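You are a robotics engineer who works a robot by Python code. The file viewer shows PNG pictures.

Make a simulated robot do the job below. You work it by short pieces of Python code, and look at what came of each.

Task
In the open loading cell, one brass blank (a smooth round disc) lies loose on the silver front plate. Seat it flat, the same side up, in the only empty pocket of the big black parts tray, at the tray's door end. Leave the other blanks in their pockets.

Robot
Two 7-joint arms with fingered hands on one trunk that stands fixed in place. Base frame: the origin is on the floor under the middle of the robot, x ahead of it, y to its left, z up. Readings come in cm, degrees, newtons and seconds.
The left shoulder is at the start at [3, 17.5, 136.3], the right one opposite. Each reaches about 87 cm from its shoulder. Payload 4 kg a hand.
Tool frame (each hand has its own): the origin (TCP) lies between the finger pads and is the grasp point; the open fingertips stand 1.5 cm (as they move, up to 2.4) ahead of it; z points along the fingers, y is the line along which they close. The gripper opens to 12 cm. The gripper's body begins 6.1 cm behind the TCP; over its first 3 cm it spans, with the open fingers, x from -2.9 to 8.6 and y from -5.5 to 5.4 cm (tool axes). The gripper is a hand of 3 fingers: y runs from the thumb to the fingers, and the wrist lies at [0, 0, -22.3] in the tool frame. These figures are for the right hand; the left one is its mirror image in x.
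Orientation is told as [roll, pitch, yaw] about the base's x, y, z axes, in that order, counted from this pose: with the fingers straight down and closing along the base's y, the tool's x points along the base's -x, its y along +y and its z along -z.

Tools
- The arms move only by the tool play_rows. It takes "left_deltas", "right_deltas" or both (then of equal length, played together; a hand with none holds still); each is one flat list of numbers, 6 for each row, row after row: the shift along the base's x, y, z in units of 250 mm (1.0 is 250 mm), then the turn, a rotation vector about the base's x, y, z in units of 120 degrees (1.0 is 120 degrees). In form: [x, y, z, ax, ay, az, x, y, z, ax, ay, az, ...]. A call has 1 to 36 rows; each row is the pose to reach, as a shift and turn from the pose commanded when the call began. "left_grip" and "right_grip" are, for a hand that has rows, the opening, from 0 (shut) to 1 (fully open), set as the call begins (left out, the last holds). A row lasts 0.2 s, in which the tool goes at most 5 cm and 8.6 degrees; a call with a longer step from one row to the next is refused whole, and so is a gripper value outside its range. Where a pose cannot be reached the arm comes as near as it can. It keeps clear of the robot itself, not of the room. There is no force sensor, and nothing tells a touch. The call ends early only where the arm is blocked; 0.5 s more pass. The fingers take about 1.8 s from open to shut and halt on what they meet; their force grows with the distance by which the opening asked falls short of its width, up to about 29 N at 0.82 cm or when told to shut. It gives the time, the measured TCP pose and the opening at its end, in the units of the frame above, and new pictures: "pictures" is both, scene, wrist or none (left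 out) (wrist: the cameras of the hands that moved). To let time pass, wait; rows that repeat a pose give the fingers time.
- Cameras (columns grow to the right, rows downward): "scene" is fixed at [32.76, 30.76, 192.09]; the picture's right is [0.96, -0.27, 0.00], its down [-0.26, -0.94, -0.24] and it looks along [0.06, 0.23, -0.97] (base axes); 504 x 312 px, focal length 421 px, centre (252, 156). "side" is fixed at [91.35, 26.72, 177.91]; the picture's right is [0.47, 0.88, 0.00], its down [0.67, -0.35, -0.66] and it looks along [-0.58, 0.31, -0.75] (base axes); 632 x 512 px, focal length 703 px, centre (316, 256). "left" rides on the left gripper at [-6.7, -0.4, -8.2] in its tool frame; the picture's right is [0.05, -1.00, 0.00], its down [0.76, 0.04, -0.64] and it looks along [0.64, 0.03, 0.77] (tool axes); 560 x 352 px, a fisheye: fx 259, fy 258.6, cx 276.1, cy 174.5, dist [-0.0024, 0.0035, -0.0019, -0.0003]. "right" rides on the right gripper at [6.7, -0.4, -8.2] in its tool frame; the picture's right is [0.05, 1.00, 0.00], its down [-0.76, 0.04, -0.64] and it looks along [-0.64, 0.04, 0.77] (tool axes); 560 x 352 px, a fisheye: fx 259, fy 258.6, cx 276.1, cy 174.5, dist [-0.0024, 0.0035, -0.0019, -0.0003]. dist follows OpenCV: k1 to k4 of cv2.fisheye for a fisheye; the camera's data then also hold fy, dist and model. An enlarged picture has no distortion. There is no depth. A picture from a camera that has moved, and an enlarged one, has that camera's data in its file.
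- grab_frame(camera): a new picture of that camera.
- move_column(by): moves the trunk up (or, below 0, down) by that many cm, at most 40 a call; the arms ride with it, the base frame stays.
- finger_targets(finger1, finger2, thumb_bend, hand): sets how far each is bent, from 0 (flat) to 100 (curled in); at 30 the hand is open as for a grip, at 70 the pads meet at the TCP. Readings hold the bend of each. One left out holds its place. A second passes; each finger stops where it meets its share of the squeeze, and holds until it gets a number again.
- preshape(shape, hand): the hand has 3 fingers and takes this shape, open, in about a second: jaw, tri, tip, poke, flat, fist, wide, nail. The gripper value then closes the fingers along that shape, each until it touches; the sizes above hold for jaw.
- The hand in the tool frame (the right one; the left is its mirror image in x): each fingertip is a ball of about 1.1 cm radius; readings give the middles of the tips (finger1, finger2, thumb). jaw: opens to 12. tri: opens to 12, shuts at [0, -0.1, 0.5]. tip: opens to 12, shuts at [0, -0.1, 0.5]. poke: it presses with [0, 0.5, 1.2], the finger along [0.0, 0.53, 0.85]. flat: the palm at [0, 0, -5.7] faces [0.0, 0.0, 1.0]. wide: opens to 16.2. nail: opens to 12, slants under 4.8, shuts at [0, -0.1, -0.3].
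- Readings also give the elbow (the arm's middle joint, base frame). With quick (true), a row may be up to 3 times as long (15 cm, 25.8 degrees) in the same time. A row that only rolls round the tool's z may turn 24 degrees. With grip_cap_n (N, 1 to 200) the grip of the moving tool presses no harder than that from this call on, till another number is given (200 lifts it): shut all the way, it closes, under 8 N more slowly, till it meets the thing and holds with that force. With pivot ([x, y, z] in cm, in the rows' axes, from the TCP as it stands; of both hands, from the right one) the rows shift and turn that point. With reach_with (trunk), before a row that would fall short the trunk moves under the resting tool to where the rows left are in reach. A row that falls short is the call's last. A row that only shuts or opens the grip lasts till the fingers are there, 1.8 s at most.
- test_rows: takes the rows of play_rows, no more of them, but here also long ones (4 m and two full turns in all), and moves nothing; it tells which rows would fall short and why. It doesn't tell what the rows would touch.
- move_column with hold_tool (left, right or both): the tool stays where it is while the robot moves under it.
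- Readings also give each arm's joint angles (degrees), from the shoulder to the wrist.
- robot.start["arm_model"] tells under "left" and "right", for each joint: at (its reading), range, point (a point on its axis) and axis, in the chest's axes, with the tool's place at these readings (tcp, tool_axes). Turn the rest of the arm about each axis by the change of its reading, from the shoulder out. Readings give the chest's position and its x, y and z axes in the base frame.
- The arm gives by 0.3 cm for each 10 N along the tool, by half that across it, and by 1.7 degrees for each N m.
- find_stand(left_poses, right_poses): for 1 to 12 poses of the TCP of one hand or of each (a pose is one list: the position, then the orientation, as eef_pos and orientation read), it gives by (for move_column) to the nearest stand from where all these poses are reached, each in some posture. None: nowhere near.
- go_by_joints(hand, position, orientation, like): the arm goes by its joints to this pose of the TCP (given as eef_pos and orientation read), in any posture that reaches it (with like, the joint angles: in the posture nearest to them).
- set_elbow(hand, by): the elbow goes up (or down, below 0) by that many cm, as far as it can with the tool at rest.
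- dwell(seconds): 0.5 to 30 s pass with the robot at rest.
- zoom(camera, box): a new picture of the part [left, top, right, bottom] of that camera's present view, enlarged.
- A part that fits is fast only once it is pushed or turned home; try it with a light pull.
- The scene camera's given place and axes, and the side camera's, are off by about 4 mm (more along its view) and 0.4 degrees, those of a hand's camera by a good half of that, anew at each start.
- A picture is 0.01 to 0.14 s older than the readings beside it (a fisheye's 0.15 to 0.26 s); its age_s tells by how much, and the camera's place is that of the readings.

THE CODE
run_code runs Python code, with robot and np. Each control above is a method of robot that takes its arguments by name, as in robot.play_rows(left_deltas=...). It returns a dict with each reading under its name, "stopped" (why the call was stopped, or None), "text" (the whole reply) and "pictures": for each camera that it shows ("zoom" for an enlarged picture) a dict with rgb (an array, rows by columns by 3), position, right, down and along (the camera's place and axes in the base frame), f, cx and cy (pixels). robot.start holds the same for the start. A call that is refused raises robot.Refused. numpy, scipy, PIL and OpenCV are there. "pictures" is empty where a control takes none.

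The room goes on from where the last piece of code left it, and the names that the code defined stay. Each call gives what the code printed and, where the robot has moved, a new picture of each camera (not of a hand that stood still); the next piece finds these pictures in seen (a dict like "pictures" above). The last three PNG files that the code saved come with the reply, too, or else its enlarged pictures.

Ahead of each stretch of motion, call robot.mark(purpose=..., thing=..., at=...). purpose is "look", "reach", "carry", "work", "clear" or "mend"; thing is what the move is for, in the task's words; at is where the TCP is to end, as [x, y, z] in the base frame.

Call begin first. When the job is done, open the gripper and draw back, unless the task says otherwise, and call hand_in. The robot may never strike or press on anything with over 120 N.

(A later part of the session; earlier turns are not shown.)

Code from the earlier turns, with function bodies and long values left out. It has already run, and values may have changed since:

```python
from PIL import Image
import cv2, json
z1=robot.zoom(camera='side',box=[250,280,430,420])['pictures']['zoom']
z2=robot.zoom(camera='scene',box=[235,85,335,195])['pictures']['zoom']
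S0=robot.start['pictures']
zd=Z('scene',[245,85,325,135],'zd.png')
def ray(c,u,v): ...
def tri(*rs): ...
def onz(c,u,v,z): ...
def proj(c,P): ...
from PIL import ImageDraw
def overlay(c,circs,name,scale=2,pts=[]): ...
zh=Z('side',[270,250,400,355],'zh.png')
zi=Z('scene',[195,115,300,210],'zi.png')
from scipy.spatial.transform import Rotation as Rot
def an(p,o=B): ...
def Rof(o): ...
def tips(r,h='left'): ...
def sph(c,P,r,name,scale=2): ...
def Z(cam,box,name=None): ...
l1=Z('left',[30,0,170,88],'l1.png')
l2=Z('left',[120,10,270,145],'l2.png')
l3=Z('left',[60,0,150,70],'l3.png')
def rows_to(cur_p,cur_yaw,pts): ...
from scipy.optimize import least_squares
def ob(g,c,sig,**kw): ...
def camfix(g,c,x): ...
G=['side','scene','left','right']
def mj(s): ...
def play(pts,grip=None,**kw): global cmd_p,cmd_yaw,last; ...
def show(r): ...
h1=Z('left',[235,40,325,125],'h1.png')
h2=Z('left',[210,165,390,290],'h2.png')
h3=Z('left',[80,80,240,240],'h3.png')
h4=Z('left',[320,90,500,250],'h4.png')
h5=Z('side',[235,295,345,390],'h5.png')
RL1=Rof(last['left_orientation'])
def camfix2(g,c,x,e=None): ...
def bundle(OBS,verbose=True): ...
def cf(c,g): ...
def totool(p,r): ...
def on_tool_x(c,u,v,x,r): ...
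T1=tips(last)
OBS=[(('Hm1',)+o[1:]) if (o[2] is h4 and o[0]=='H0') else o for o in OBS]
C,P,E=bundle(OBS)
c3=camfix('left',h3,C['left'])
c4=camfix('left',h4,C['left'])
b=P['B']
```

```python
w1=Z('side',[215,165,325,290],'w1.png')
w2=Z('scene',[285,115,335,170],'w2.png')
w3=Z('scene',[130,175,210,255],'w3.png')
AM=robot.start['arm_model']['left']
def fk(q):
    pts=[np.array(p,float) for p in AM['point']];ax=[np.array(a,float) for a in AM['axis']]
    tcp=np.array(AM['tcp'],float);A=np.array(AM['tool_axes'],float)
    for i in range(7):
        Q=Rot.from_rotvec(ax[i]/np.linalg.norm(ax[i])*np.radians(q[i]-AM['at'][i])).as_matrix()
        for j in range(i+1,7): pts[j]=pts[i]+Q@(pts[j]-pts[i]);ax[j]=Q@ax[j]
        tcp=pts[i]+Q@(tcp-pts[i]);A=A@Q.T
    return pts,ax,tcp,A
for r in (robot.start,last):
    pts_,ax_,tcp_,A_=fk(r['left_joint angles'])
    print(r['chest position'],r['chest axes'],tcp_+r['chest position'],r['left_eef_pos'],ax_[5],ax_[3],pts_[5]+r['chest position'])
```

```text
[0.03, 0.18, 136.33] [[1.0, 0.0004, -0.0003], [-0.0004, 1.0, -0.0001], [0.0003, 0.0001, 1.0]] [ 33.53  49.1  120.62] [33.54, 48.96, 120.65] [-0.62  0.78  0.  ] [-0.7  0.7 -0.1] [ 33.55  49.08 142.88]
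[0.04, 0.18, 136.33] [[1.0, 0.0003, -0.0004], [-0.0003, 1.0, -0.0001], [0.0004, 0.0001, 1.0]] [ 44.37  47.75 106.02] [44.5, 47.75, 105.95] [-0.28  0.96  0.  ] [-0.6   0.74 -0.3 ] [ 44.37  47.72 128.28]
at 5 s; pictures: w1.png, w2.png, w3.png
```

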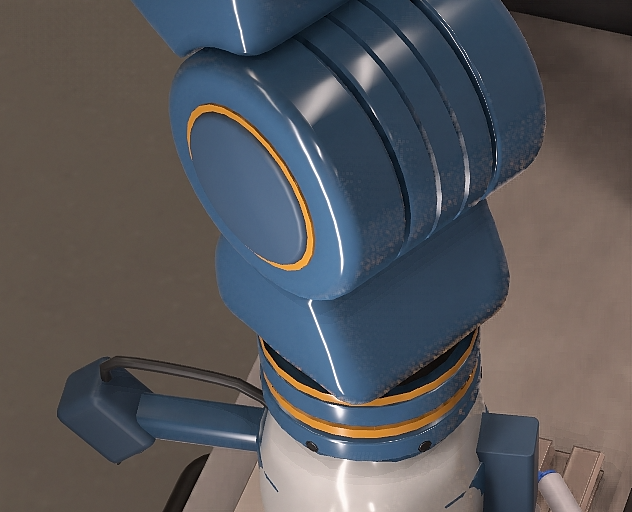

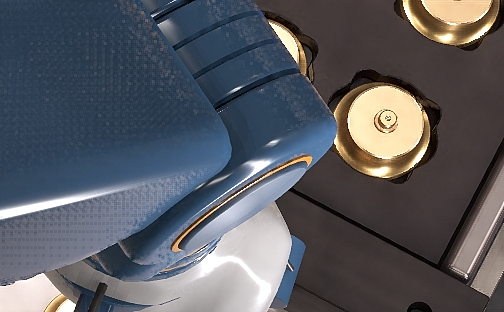

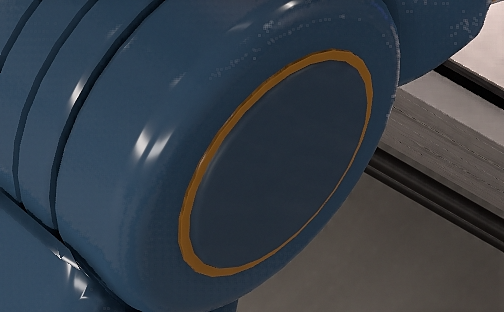

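```python
from scipy.spatial import ConvexHull
def ringpts(c,box,up=4):
    im=cv2.resize(c['rgb'],None,fx=up,fy=up,interpolation=cv2.INTER_CUBIC).astype(float)
    m=(im[...,0]-im[...,2])>25
    mm=np.zeros_like(m);x0,y0,x1,y1=[int(b*up) for b in box];mm[y0:y1,x0:x1]=m[y0:y1,x0:x1]
    n,lab,st,_=cv2.connectedComponentsWithStats(mm.astype(np.uint8))
    k=1+np.argmax(st[1:,4]);ys,xs=np.nonzero(lab==k)
    p=(np.stack([xs,ys],1)+.5)/up-.5
    h=p[ConvexHull(p).vertices]
    return h,p
RINGS=[]
vis=[]
for g,c,box,r,pose in [('side',w1,(180,95,325,280),last,1),('scene',w2,(165,148,318,256),last,1),('scene',z2,(100,65,180,170),robot.start,0),('side',S0['side'],(193,0,245,55),robot.start,0)]:
    h,p=ringpts(c,box)
    pts_,ax_,tcp_,A_=fk(r['left_joint angles'])
    tcp=(tcp_+r['chest position']+np.array(r['left_eef_pos']))/2
    W=tcp+(pts_[5]-tcp_)
    cc=cf(c,g);rad=[]
    for u,v in h:
        o,d=ray(cc,u,v);c0=W-4.0*ax_[5];q=o+d*((c0-o)@ax_[5])/(d@ax_[5]);rad.append(np.linalg.norm(q-c0))
    print(g,pose,len(h),np.round(rad,2))
    RINGS.append([g,c,h,W,ax_[5],pose])
    im=Image.fromarray(c['rgb']).crop(box).resize((400,400));d=ImageDraw.Draw(im)
    for u,v in h:
        u=(u+.5-box[0])*400/(box[2]-box[0]);v=(v+.5-box[1])*400/(box[3]-box[1]);d.ellipse([u-2,v-2,u+2,v+2],fill='lime')
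    vis.append(np.array(im))
Image.fromarray(np.hstack(vis)).save('o1.png')
```

```text
side 1 78 [1.92 1.62 1.63 1.64 1.72 1.78 1.84 1.88 1.93 1.96 1.97 2.02 2.1  2.14
 2.16 2.17 2.26 2.29 2.32 2.33 2.37 2.38 2.49 2.59 2.62 2.67 2.72 2.73
 2.76 2.8  2.82 2.89 2.9  2.94 2.96 2.98 3.02 3.03 3.11 3.12 3.14 3.16
 3.16 3.16 3.18 3.18 3.17 3.16 3.13 3.13 3.11 3.11 3.09 3.08 3.06 3.02
 2.99 2.93 2.91 2.88 2.86 2.81 2.72 2.7  2.67 2.66 2.53 2.5  2.46 2.38
 2.32 2.3  2.25 2.16 2.15 2.11 1.98 1.96]
scene 1 40 [4.05 4.39 4.7  4.89 4.95 5.13 5.24 5.45 5.58 5.63 5.63 5.59 5.58 5.55
 5.49 5.41 5.13 5.06 4.86 4.84 4.75 4.49 4.41 4.32 4.1  3.95 3.78 3.52
 3.36 3.22 3.11 3.04 3.02 3.06 3.11 3.29 3.5  3.62 3.78 3.94]
scene 0 20 [10.96 11.15 11.39 11.47 11.67 12.23 12.26 12.24  8.75  8.7   8.24  7.92
  7.64  7.59  7.64  7.66  7.84  8.42 10.03 10.75]
side 0 50 [2.67 2.64 2.62 2.59 2.57 2.55 2.53 2.49 2.47 2.45 2.41 2.39 2.32 2.29
 2.28 2.23 2.21 2.18 2.16 2.12 2.08 1.9  1.94 1.96 1.98 1.99 2.01 2.04
 2.06 2.07 2.11 2.18 2.19 2.22 2.26 2.3  2.35 2.39 2.41 2.47 2.57 2.6
 2.65 2.66 2.67 2.67 2.67 2.68 2.68 2.67]
at 5 s; pictures: o1.png
```

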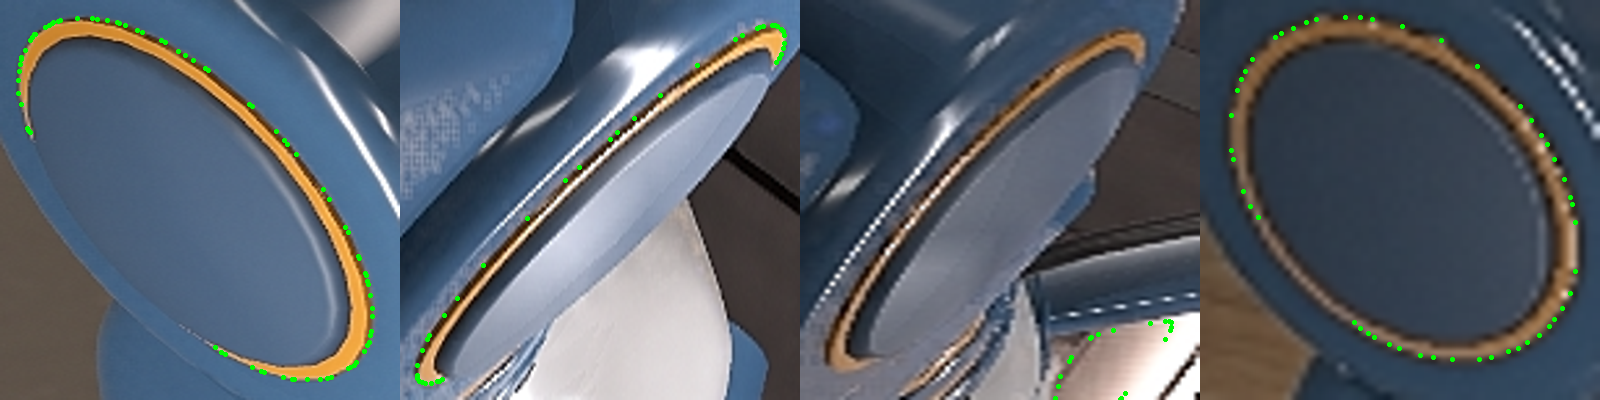

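```python
zz=dict(z2);a=z2['rgb'].copy();a[140:,140:]=0;a[155:,118:]=0;zz['rgb']=a
h,p=ringpts(zz,(100,65,180,170));RINGS[2][2]=h;print(h[::3])
def bundle2(OBS,RINGS,verbose=True):
    names=sorted({o[0] for o in OBS})
    NP=max(o[2].get('pose',0) for o in OBS)+1
    P0=[tri(*[ray(o[2],o[3],o[4]) for o in OBS if o[0]==n])[0] for n in names]
    k1=24+6*NP;k0=k1+2+6
    t=np.linspace(0,2*np.pi,360,endpoint=False)[:,None]
    def f(x):
        C={g:x[6*i:6*i+6] for i,g in enumerate(G)};E=x[24:k1].reshape(-1,6);P=dict(zip(names,x[k0:].reshape(-1,3)))
        res=[]
        for n,g,c,u,v,s in OBS: res+=list((proj(camfix2(g,c,C[g],E[c['pose']] if 'pose' in c else None),P[n])[0]-[u,v])/s)
        for g in G:
            k=1 if g in('side','scene') else .55
            res+=list(C[g][:3]/(.35*k))+list(C[g][3:]/(.3*k))
        res+=list((E/np.array([.07,.07,.07,.1,.1,.1])).ravel())
        dW=x[k1+2:k0].reshape(2,3);res+=list(dW.ravel()/0.07)
        for g,c,h,W,a6,pose in RINGS:
            cc=camfix(g,c,C[g]);c0=W+dW[pose]-(4.5+x[k1])*a6
            e1=np.cross(a6,[0,0,1]);e1/=np.linalg.norm(e1);e2=np.cross(a6,e1)
            el=proj(cc,c0+(2.4+x[k1+1])*(np.cos(t)*e1+np.sin(t)*e2))
            D=h[:,None,:]-el[None];i=np.argmin((D**2).sum(2),1)
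            tg=el[(i+1)%360]-el[i-1];tg/=np.linalg.norm(tg,axis=1)[:,None]
            dd=D[np.arange(len(h)),i];e=dd[:,0]*tg[:,1]-dd[:,1]*tg[:,0]
            res+=list(e*np.linalg.norm(c0-cc['position'])/cc['f']/0.02/np.sqrt(len(h)/6))
        return np.array(res)
    s=least_squares(f,np.r_[np.zeros(k0),np.ravel(P0)],diff_step=None)
    cov=np.linalg.inv(s.jac.T@s.jac);sd=np.sqrt(np.diag(cov))
    C={g:s.x[6*i:6*i+6] for i,g in enumerate(G)};P=dict(zip(names,s.x[k0:].reshape(-1,3)));SD=dict(zip(names,sd[k0:].reshape(-1,3)));E=s.x[24:k1].reshape(-1,6)
    for i,g in enumerate(G): print(g,C[g],sd[6*i:6*i+6])
    print(E,s.x[k1:k0],'cost',s.cost)
    if verbose:
        for n in names: print(n,P[n],SD[n])
    r=s.fun[:2*len(OBS)].reshape(-1,2)
    print('rms',np.sqrt((r**2).mean()),[(o[0],o[1],np.round(e,1)) for o,e in zip(OBS,r) if np.abs(e).max()>2])
    return C,P,E
C,P,E=bundle2(OBS,RINGS)
```

```text
[[167.88  79.62]
 [118.88 129.12]
 [118.12 125.38]
 [136.12  98.38]
 [147.12  85.38]
 [158.12  75.12]
 [161.38  73.12]
 [165.62  72.62]
 [167.88  74.38]
 [168.38  77.62]]
side [ 0.2  -0.18  0.04  0.07 -0.18 -0.2 ] [0.21 0.18 0.17 0.1  0.13 0.12]
scene [-0.21 -0.21  0.02  0.28  0.08 -0.24] [0.17 0.17 0.19 0.1  0.11 0.12]
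left [-0.21  0.06 -0.01 -0.09  0.16 -0.02] [0.07 0.07 0.13 0.11 0.12 0.12]
right [ 0.04  0.09 -0.21 -0.19  0.   -0.06] [0.15 0.17 0.17 0.14 0.15 0.15]
[[-0.01  0.   -0.03 -0.01  0.04 -0.07]
 [-0.02 -0.03  0.03  0.   -0.05  0.09]] [-0.87 -0.06  0.07  0.01  0.01 -0.03  0.03 -0.04] cost 31.689122881607016
B [44.27 47.83 96.42] [0.06 0.07 0.16]
H0 [ 38.96  61.52 100.29] [0.08 0.1  0.18]
H1 [ 47.32  53.14 100.35] [0.07 0.08 0.15]
H2 [ 51.86  48.57 100.37] [0.09 0.08 0.19]
Hm1 [ 34.36  66.12 100.33] [0.08 0.12 0.18]
N0_1 [ 50.44  68.52 100.35] [0.08 0.11 0.16]
N1_0 [ 49.78  60.01 100.32] [0.07 0.09 0.16]
N1_1 [ 54.36  64.5  100.35] [0.08 0.1  0.16]
N2_0 [ 53.8   56.   100.35] [0.07 0.08 0.15]
N3_0 [ 57.71  52.   100.2 ] [0.09 0.09 0.19]
Nm1_0 [ 41.87  67.9  100.32] [0.07 0.11 0.17]
Nm1_1 [ 46.48  72.44 100.37] [0.08 0.12 0.17]
Nm2_0 [ 37.89  71.89 100.36] [0.09 0.13 0.19]
Nm2_1 [ 42.47  76.47 100.32] [0.08 0.13 0.18]
S1 [53.18 42.95 94.93] [0.09 0.08 0.18]
S2 [45.41 35.32 94.9 ] [0.12 0.1  0.26]
S3 [28.56 67.82 94.85] [0.12 0.14 0.23]
S4 [20.72 60.03 94.75] [0.39 0.22 0.54]
rms 0.4447645886096238 [('B', 'right', array([2.3, 0.6]))]
at 5 s; pictures: none, as the robot has not moved
```

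```python
B=np.array([*P['B'][:2],0]);Pk=np.array([*((P['N1_0']+P['Nm1_0'])/2)[:2],0])
av=P['N2_0']-P['Nm2_0'];av[2]=0;av/=np.linalg.norm(av);nv=np.array([-av[1],av[0],0])
def an(p,o=None): p=np.array(p)-(B if o is None else o); return np.array([p@av,p@nv,p[2]])
print(av,Pk,an(Pk))
zh_=cf(zh,'side');zi_=cf(zi,'scene');h4_=cf(h4,'left');l2_=cf(l2,'left');h5_=cf(h5,'side');h2_=cf(h2,'left')
print('rail near edge',[an(onz(zh_,u,v,100.35)) for u,v in [(434,0),(252,511)]],[an(onz(h5_,u,v,100.35)) for u,v in [(600,0),(422,511)]])
print('rail far edge',[an(onz(zh_,u,v,100.35),Pk) for u,v in [(546,0),(382,511)]])
k1_=Z('left',[335,85,445,165],'k1.png');k1_.update(R=RL1,pose=1,tcp=np.array(last['left_eef_pos']))
p,e=tri(ray(zh_,166,360),ray(zi_,298,141));print('cyl corner',an(p),e)
p,e=tri(ray(cf(z1,'side'),393,247),ray(cf(z2,'scene'),264,124),ray(h2_,269,219));print('lip',an(p,Pk),e)
p,e=tri(ray(zh_,524,222),ray(cf(l3,'left'),502,217));print('lip',an(p,Pk),e)
p,e=tri(ray(zh_,171,210),ray(h4_,245,135),ray(l2_,430,197));print('cable tie',an(p),e)
Image.fromarray(zi['rgb']).crop((230,60,350,170)).resize((720,660),Image.BICUBIC).save('o1.png')
Image.fromarray(zh['rgb']).crop((100,180,350,430)).resize((750,750),Image.BICUBIC).save('o2.png')
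```

```text
[ 0.71 -0.71  0.  ] [45.82 63.95  0.  ] [-10.29  12.51   0.  ]
rail near edge [array([-18.93,   4.69, 100.35]), array([  0.17,   4.64, 100.35])] [array([-10.12,   4.6 , 100.35]), array([  5.56,   4.66, 100.35])]
rail far edge [array([ -9.63,  -4.58, 100.35]), array([  9.45,  -4.54, 100.35])]
cyl corner [-5.52  0.43 97.93] [0.034, 0.034]
lip [ 7.24 -3.24 99.69] [0.112, 0.081, 0.092]
lip [-1.6  -3.29 99.77] [0.028, 0.028]
cable tie [-10.64  -1.09  97.84] [0.113, 0.105, 0.083]
at 5 s; pictures: k1.png, o1.png, o2.png
```

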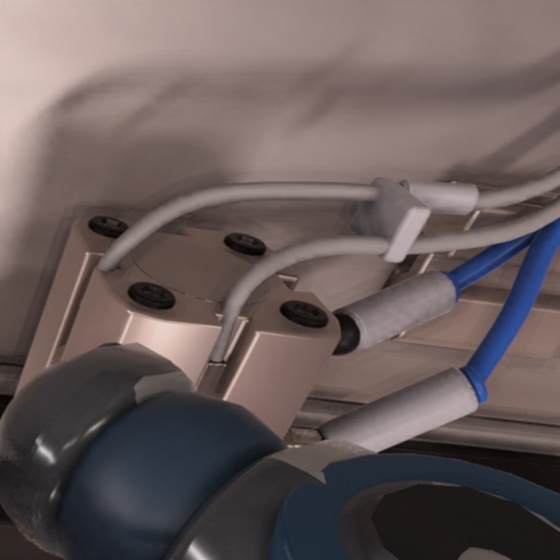

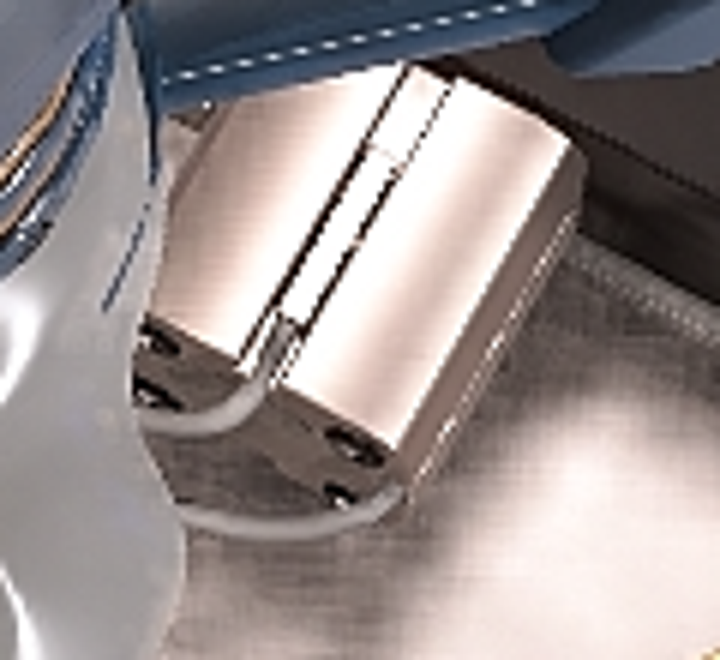

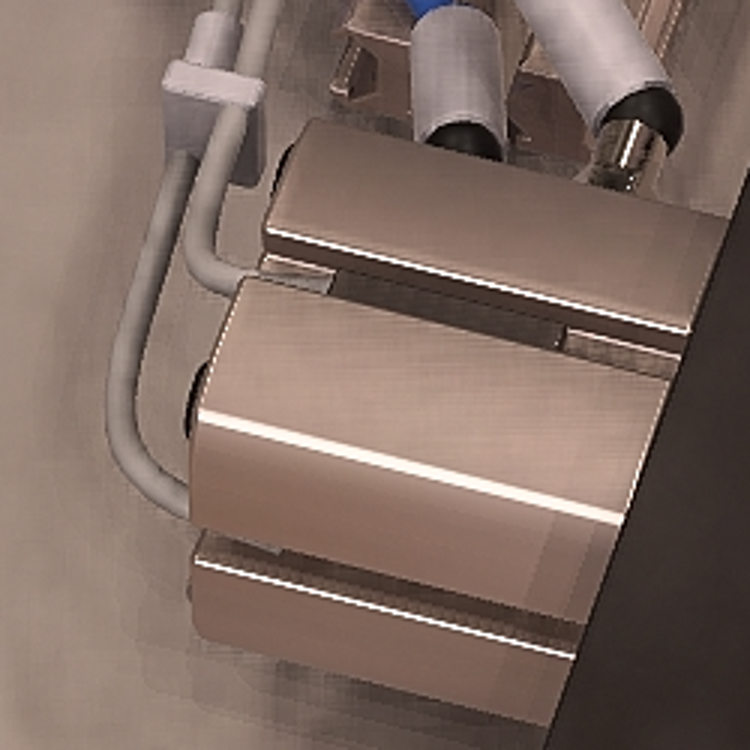

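```python
pa=Z('side',[374,292,422,334],'pa.png')
pb=Z('left',[335,212,390,255],'pb.png');pb.update(R=RL1,pose=1,tcp=np.array(last['left_eef_pos']))
for c,n in((pa,'pa.png'),(pb,'pb.png')):
    a=np.clip((c['rgb']/255.)**0.6*1.5,0,1);Image.fromarray((a*255).astype(np.uint8)).save(n)
def bright(c):
    d=dict(c);d['rgb']=(np.clip((c['rgb']/255.)**0.6*1.5,0,1)*255).astype(np.uint8);return d
overlay(bright(cf(zd,'scene')),[(Pk[0],Pk[1],99.0,2.15,'red'),(Pk[0],Pk[1],98.25,2.15,'cyan')],'o1.png')
```

```text
at 5 s; pictures: pa.png, pb.png, o1.png
```

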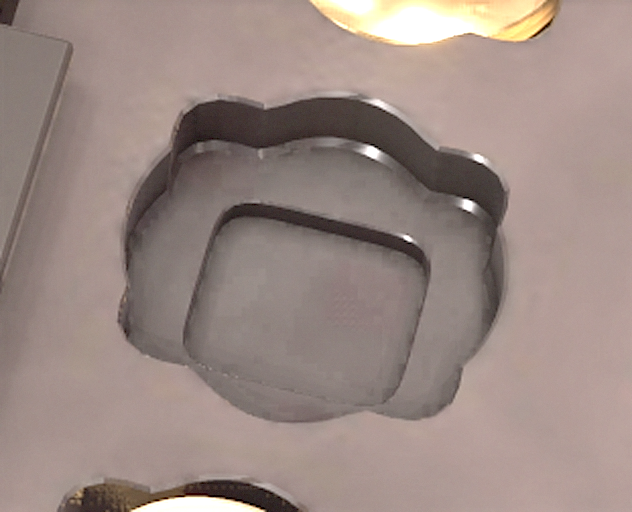

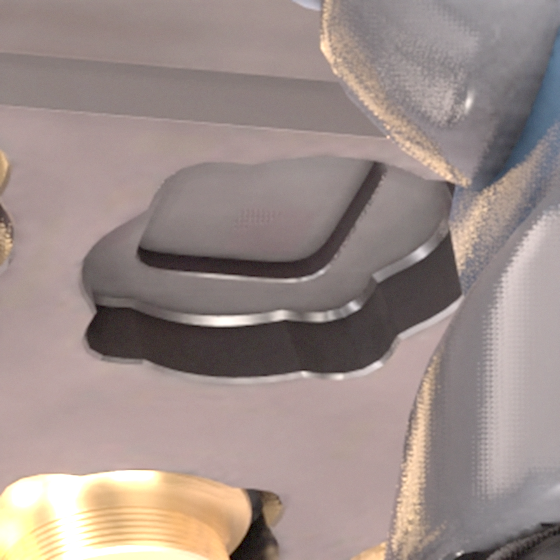

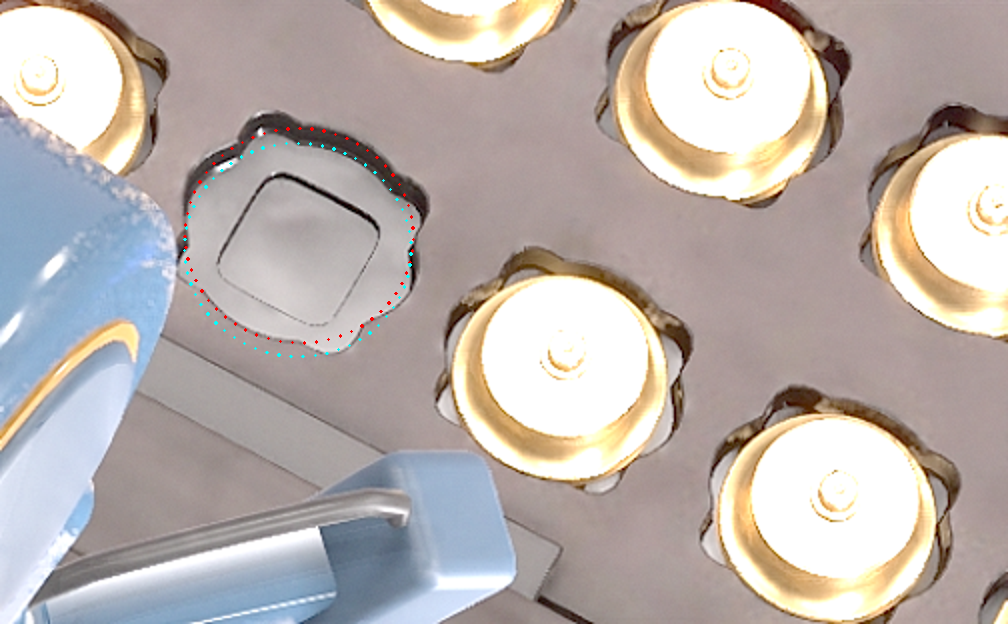

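```python
circ=[(Pk[0],Pk[1],99.1,2.2,'red'),(Pk[0],Pk[1],98.25,2.2,'cyan')]
overlay(bright(cf(pa,'side')),circ,'o1.png');overlay(bright(cf(pb,'left')),circ,'o2.png')
```

```text
at 5 s; pictures: o1.png, o2.png
```

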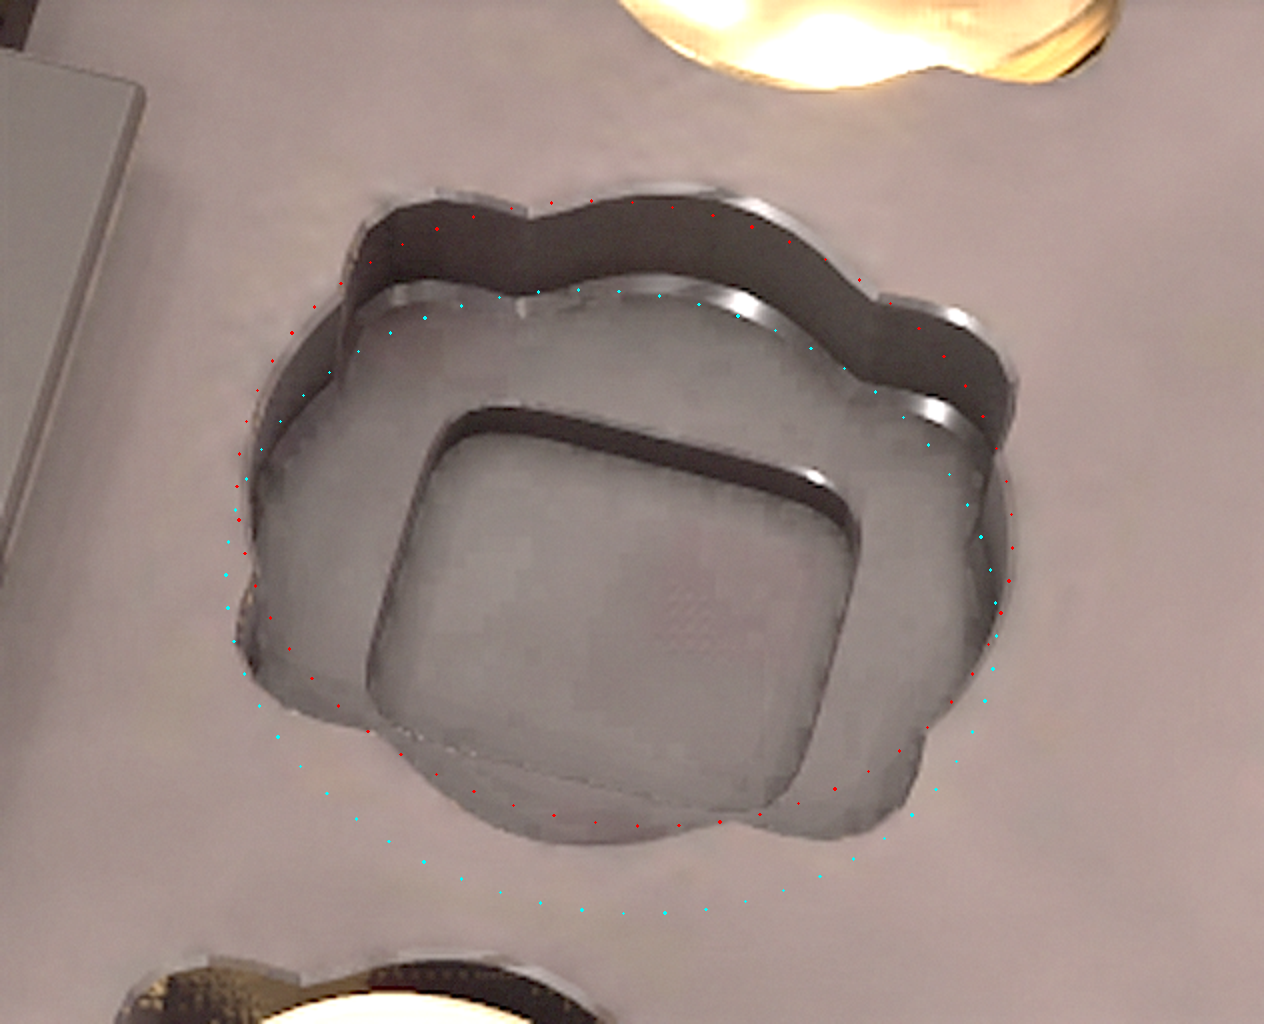

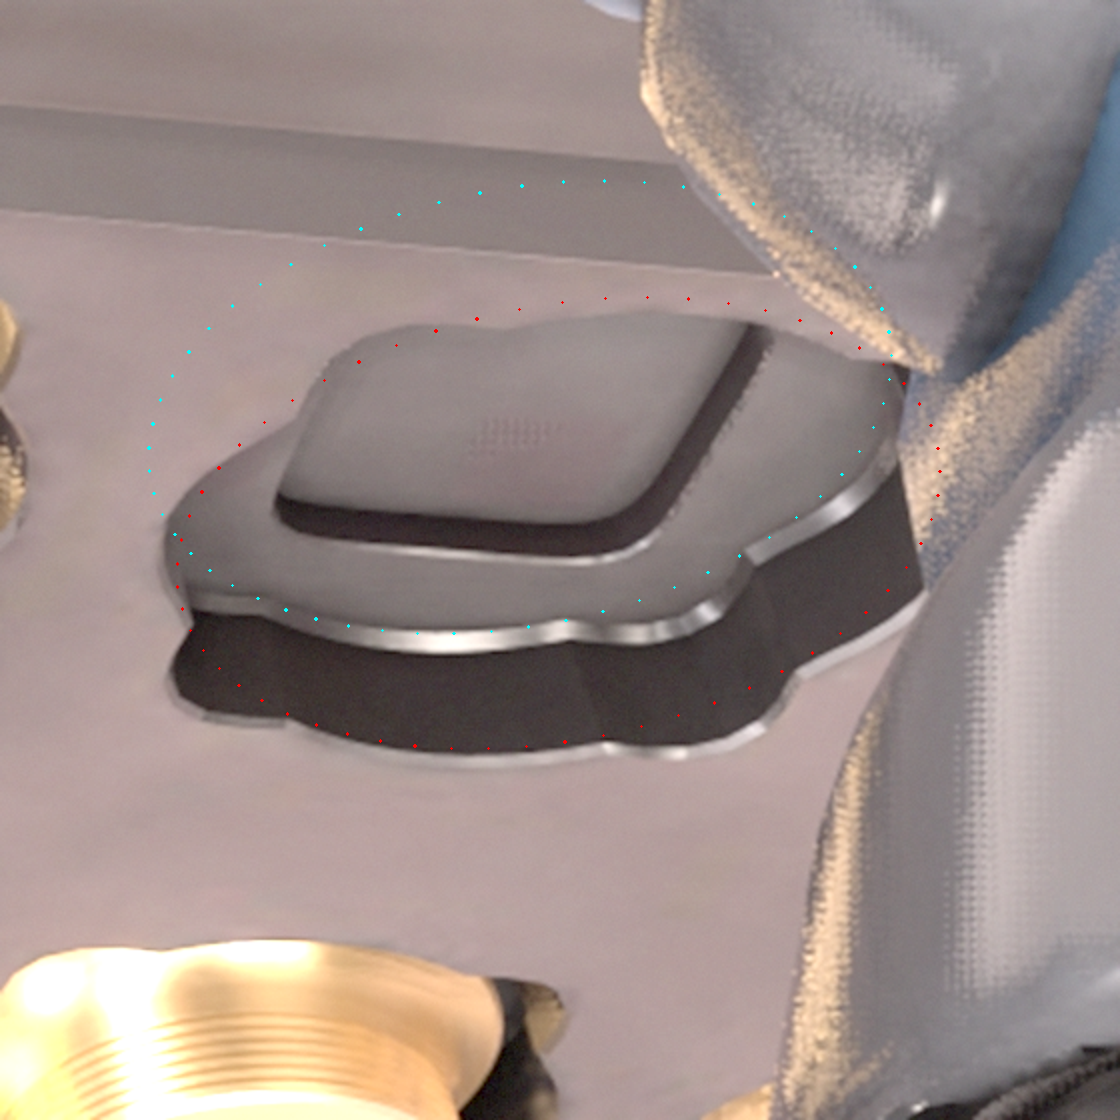

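```python
def Ryl(yaw,lean):
    Rz=Rot.from_euler('z',yaw,degrees=True)
    return Rz*Rot.from_euler('y',lean,degrees=True)
cmd_p=np.array(last['left_eef_pos'])+E[1][:3];cmd_R=Ryl(-125,0)
def play(pts,grip=None,test=False,**kw):
    global cmd_p,cmd_R,last
    rows=[]
    for p in pts: rows+=list((np.array(p[:3])-cmd_p)/25.)+list(np.degrees((Ryl(p[3],p[4])*cmd_R.inv()).as_rotvec())/120.)
    rows=[float(x) for x in rows]
    if test: print(robot.test_rows(left_deltas=rows)['text']);return
    a=dict(left_deltas=rows,**kw)
    if grip is not None: a['left_grip']=grip
    last=robot.play_rows(**a)
    cmd_p=np.array(pts[-1][:3],float);cmd_R=Ryl(*pts[-1][3:5])
    show(last);print('fk',fk(last['left_joint angles'])[2]+last['chest position'],'cmd',cmd_p);return last
YAW,LEAN=-119,2.5
print('hand up-axis in a,n',Ryl(YAW,LEAN).apply([0,0,1])@av,Ryl(YAW,LEAN).apply([0,0,1])@nv)
u=Ryl(YAW,0).apply([0,1,0])
G0=B-0.05*u+np.array([0,0,96.4]);print(G0,cmd_p)
N=12;pts=[]
for i in range(1,N+1):
    s=i/N;w=mj(min(1,s*2.4))
    xy=cmd_p[:2]+(G0[:2]-cmd_p[:2])*w
    pts.append((xy[0],xy[1],cmd_p[2]+(G0[2]-cmd_p[2])*mj(s),-125+(YAW+125)*w,LEAN*w))
assert Ryl(YAW,LEAN).apply([0,0,1])@nv<0
robot.mark(purpose='reach',thing='loose brass blank',at=[float(x) for x in G0])
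play(pts,grip=0.315)
g1=Z('left',[170,90,390,260],'g1.png')
g2=Z('side',[250,315,350,410],'g2.png')
```

```text
hand up-axis in a,n 0.011995957380345867 -0.04193742911357537
[44.22 47.85 96.4 ] [ 44.48  47.72 105.98]
stopped None t 7.4
eef_pos [44.21, 47.88, 96.36]
orientation [-0.1, 2.2, -119.0]
finger_gap 3.88
bend [58.0, 57.0, 57.0]
fingertips [[-1.51, 2.98, 0.38], [1.49, 2.98, 0.48], [0.0, -3.1, 0.28]]
joint angles [37.8, 58.3, -3.1, 81.4, -29.6, 28.5, -43.6]
elbow [26.8, 40.12, 143.57]
fk [44.03 47.9  96.31] cmd [44.22 47.85 96.4 ]
at 7 s; pictures: scene, left, side, g1.png, g2.png
```

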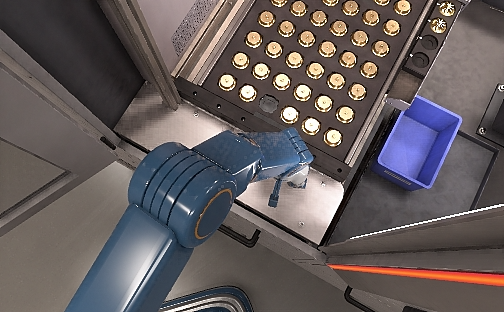

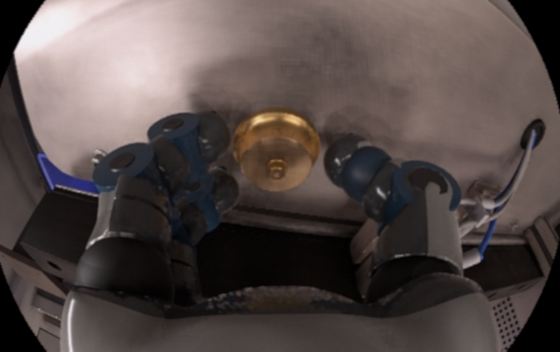

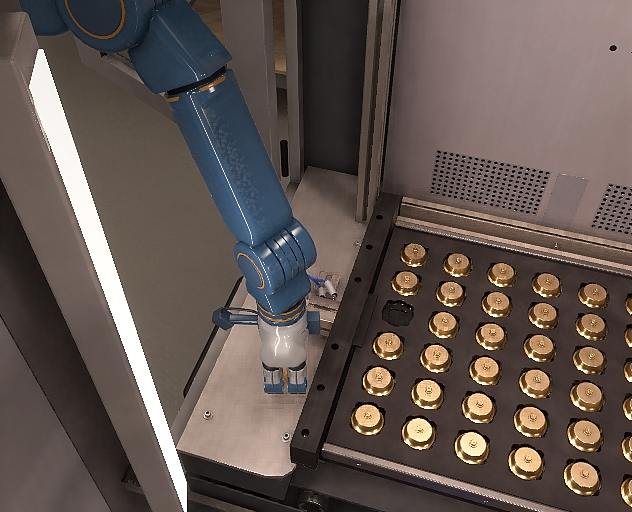

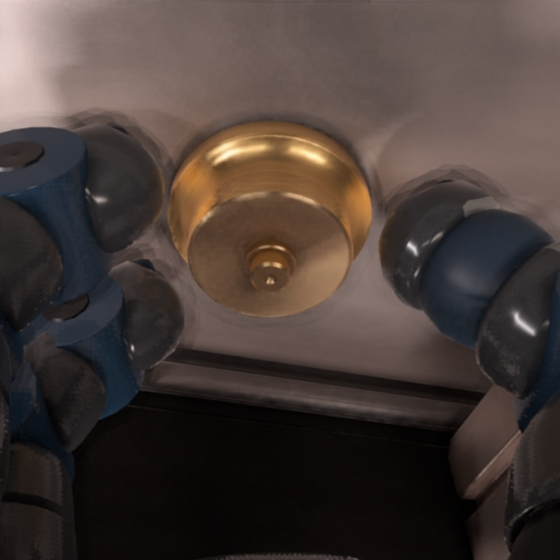

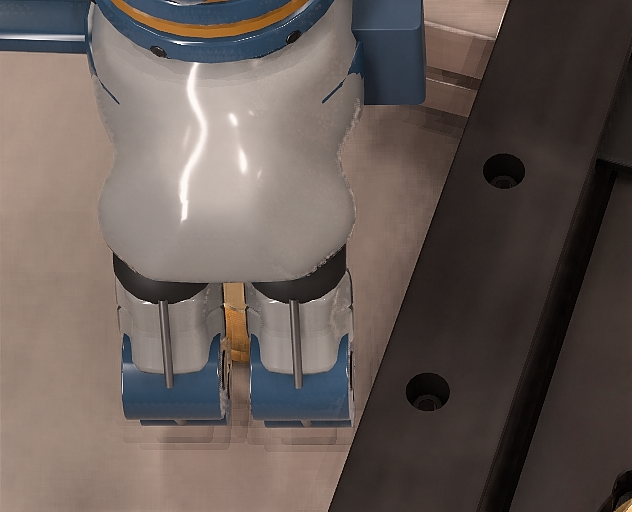

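```python
def tag(z,r,pose=None):
    z['R']=Rof(r['left_orientation']);z['tcp']=np.array(r['left_eef_pos'])
    if pose is not None: z['pose']=pose
    return z
def blankc(b): return [(b[0],b[1],b[2]-0.58,1.55,'red'),(b[0],b[1],b[2]-1.7,2.02,'blue'),(b[0],b[1],b[2]-2.1,2.02,'lime'),(b[0],b[1],b[2],.33,'cyan')]
tag(g1,last,2);grasp_r=last
ob('left',g1,1.0,B=(270,281))
C,P,E=bundle2(OBS,RINGS,verbose=False);print(P['B'],P['N1_0'],P['Nm1_0'])
overlay(cf(g1,'left'),blankc(P['B']),'o1.png')
sph(camfix('left',g1,C['left']),tips(last),1.1,'o2.png')
print(totool(P['B']-E[2][:3],last),tips(last))
```

```text
side [ 0.21 -0.18  0.04  0.07 -0.18 -0.2 ] [0.2  0.18 0.17 0.1  0.13 0.12]
scene [-0.21 -0.2   0.03  0.29  0.09 -0.24] [0.17 0.16 0.19 0.1  0.11 0.12]
left [-0.21  0.08 -0.01 -0.08  0.16 -0.02] [0.07 0.06 0.13 0.11 0.12 0.12]
right [ 0.05  0.09 -0.21 -0.19  0.01 -0.06] [0.15 0.17 0.17 0.14 0.15 0.15]
[[-0.01  0.   -0.03 -0.    0.04 -0.08]
 [-0.05 -0.02  0.03  0.   -0.04  0.09]
 [ 0.03 -0.01  0.01  0.    0.    0.  ]] [-0.88 -0.06  0.07  0.01  0.01 -0.04  0.03 -0.04] cost 31.938881755744912
rms 0.44162027884180993 [('B', 'right', array([2.4, 0.6]))]
[44.26 47.84 96.4 ] [ 49.77  60.02 100.31] [ 41.86  67.91 100.31]
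[-0.02  0.03 -0.04] [[46.09 45.13 95.92]
 [47.55 47.75 95.93]
 [41.5  49.39 96.09]]
at 7 s; pictures: o1.png, o2.png
```

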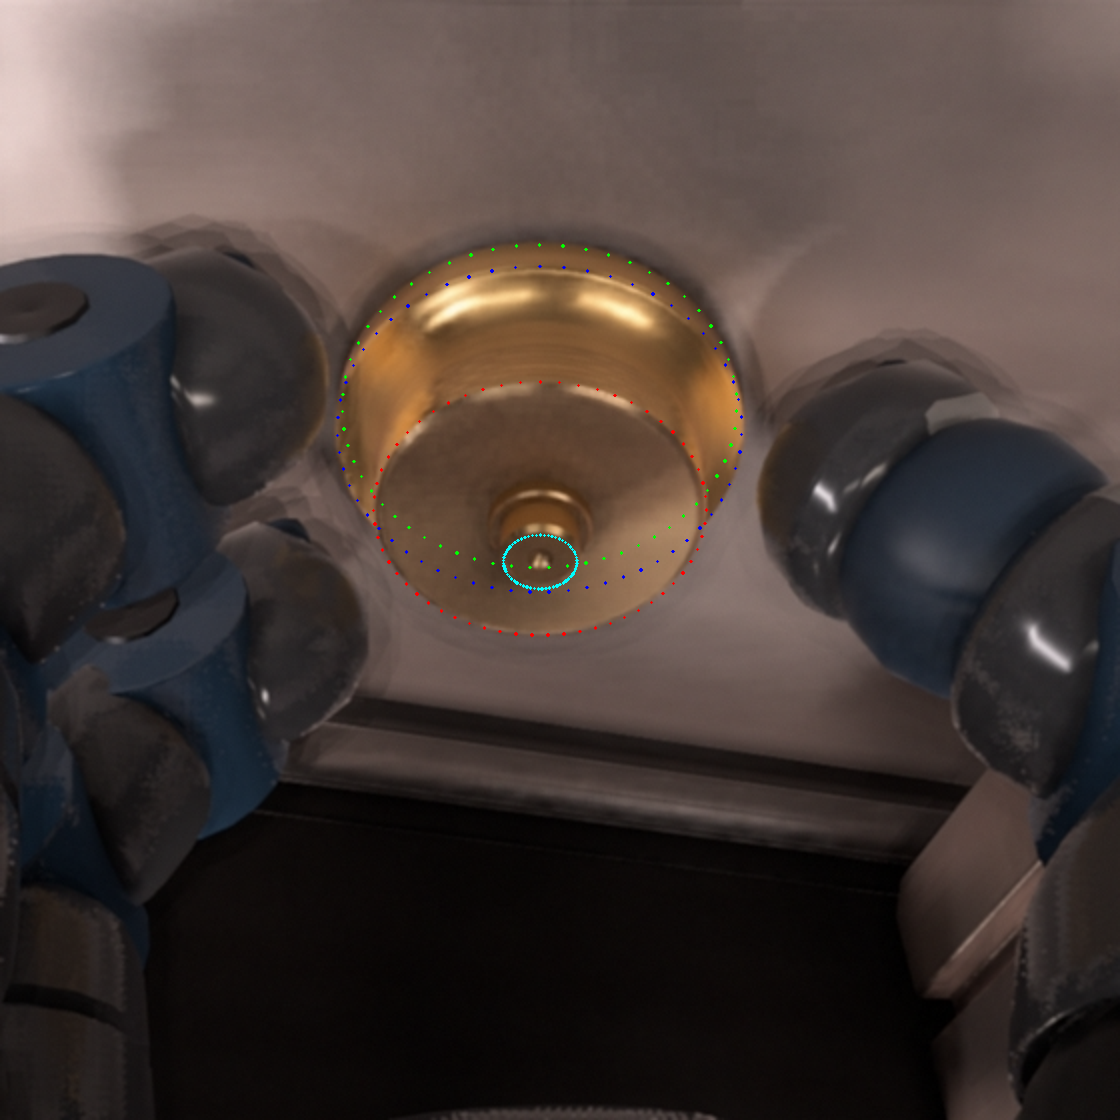

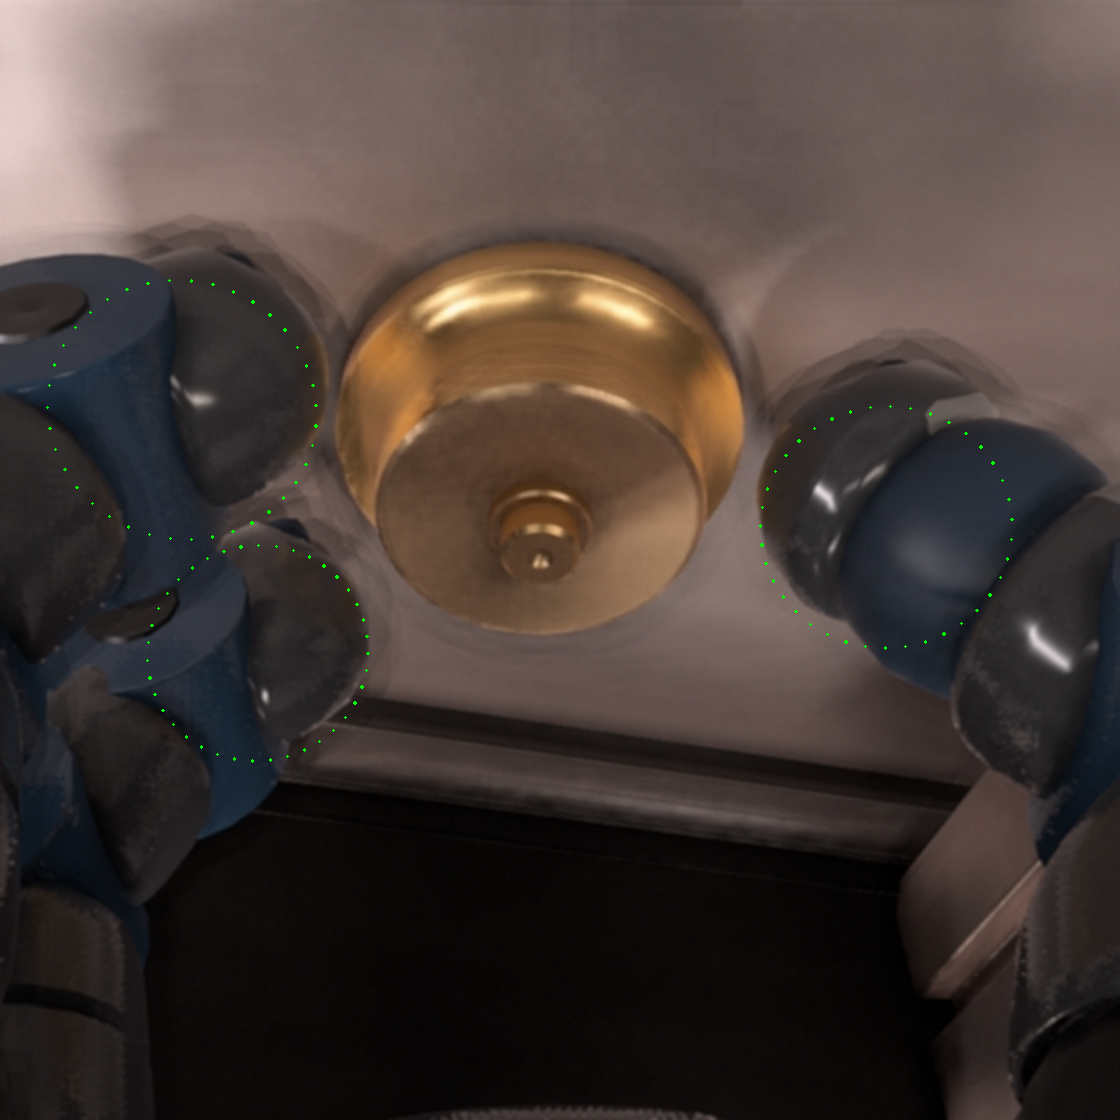

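```python
robot.mark(purpose='reach',thing='loose brass blank',at=[float(x) for x in G0])
play([(*G0,YAW,LEAN)],grip=0.0,grip_cap_n=10)
g3=tag(Z('left',[170,90,390,260],'g3.png'),last)
overlay(camfix2('left',g3,C['left'],E[2]),blankc(P['B']),'o1.png')
```

```text
stopped None t 8.9
eef_pos [44.06, 47.81, 96.36]
orientation [0.0, 2.2, -119.0]
finger_gap 2.31
bend [62.0, 62.0, 62.0]
fingertips [[-1.64, 2.34, 0.49], [1.61, 2.35, 0.49], [-0.05, -2.25, 0.32]]
joint angles [37.9, 58.1, -3.0, 81.5, -29.6, 28.5, -43.7]
elbow [26.67, 40.3, 143.4]
fk [44.01 47.96 96.44] cmd [44.22 47.85 96.4 ]
at 9 s; pictures: scene, left, side, g3.png, o1.png
```

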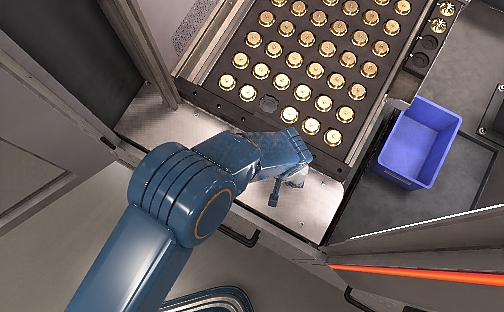

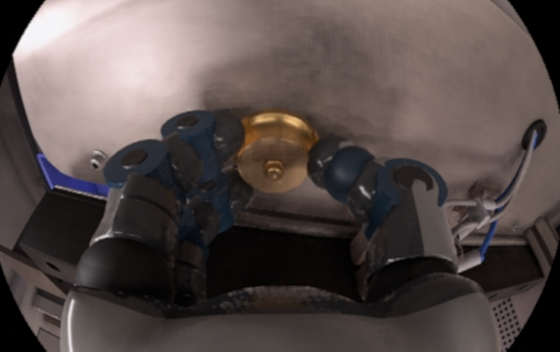

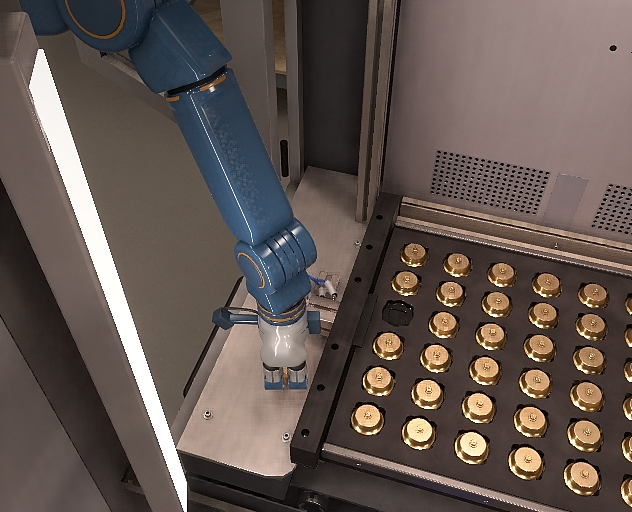

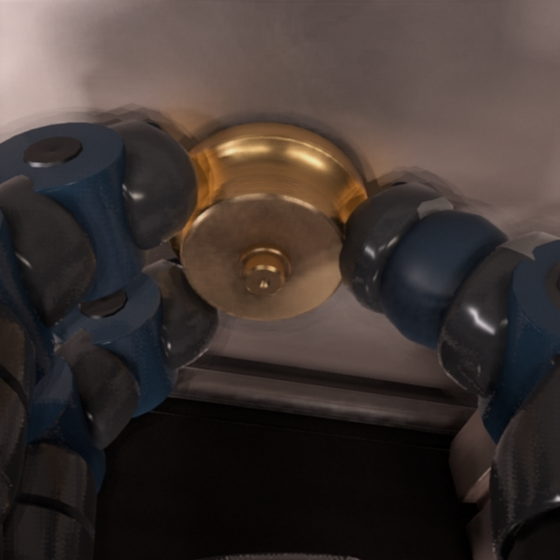

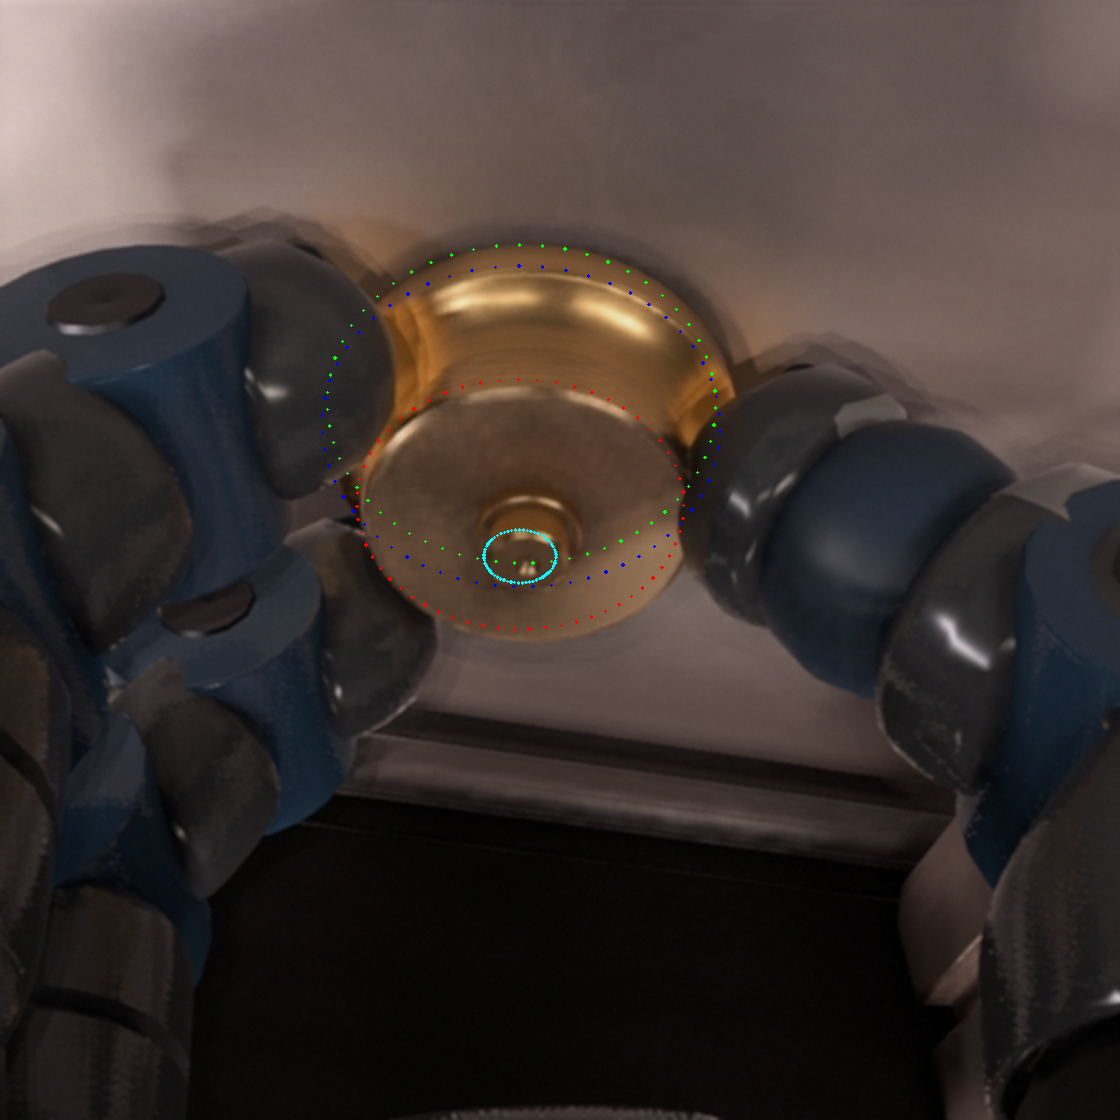

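```python
YAW2=-123
Hov=np.array([Pk[0],Pk[1],102.3])
robot.mark(purpose='carry',thing='loose brass blank',at=[float(Pk[0]),float(Pk[1]),100.8])
zs=[0.3,0.9,1.8,2.9,4.1,5.2,6.0]
play([(G0[0],G0[1],G0[2]+z,YAW,LEAN) for z in zs])
g4=tag(Z('left',[170,90,390,260],'g4.png'),last)
```

```text
stopped None t 10.7
eef_pos [44.19, 47.65, 102.32]
orientation [0.0, 2.2, -119.0]
finger_gap 2.31
bend [62.0, 62.0, 62.0]
fingertips [[-1.64, 2.34, 0.49], [1.61, 2.35, 0.49], [-0.01, -2.14, 0.21]]
joint angles [36.4, 49.7, -2.3, 86.7, -28.8, 32.2, -43.8]
elbow [24.93, 39.67, 148.1]
fk [ 44.06  47.86 102.37] cmd [ 44.22  47.85 102.4 ]
at 11 s; pictures: scene, left, side, g4.png
```

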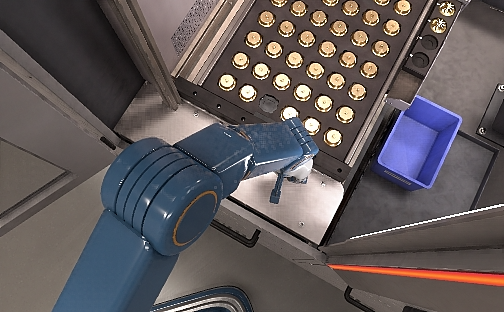

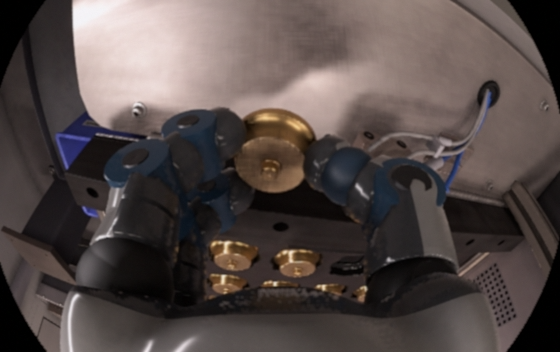

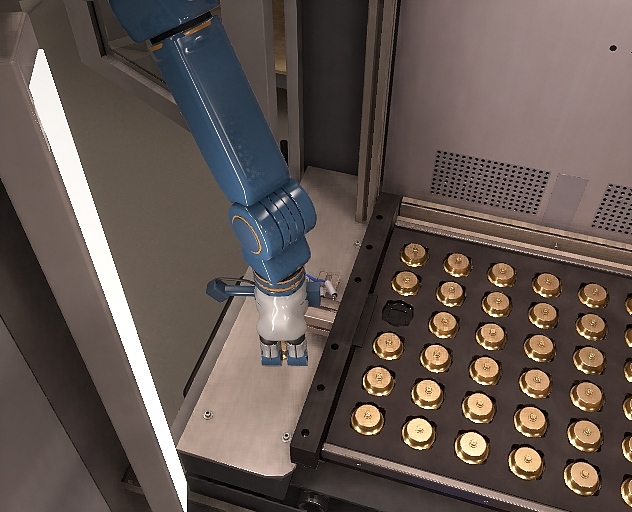

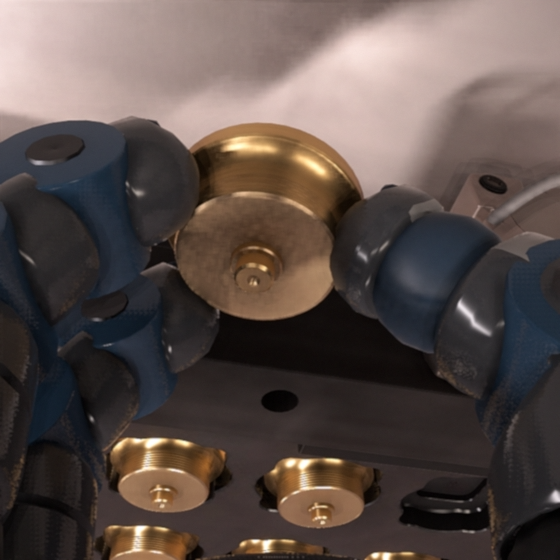

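```python
g5=tag(Z('left',[225,100,325,200],'g5.png'),last)
cg=camfix('left',g5,C['left'])
bt=np.array([0.0,0.2,0.0])
bw=np.array(last['left_eef_pos'])+Rof(last['left_orientation'])@bt
overlay(cg,blankc(bw),'o1.png')
```

```text
at 11 s; pictures: g5.png, o1.png
```

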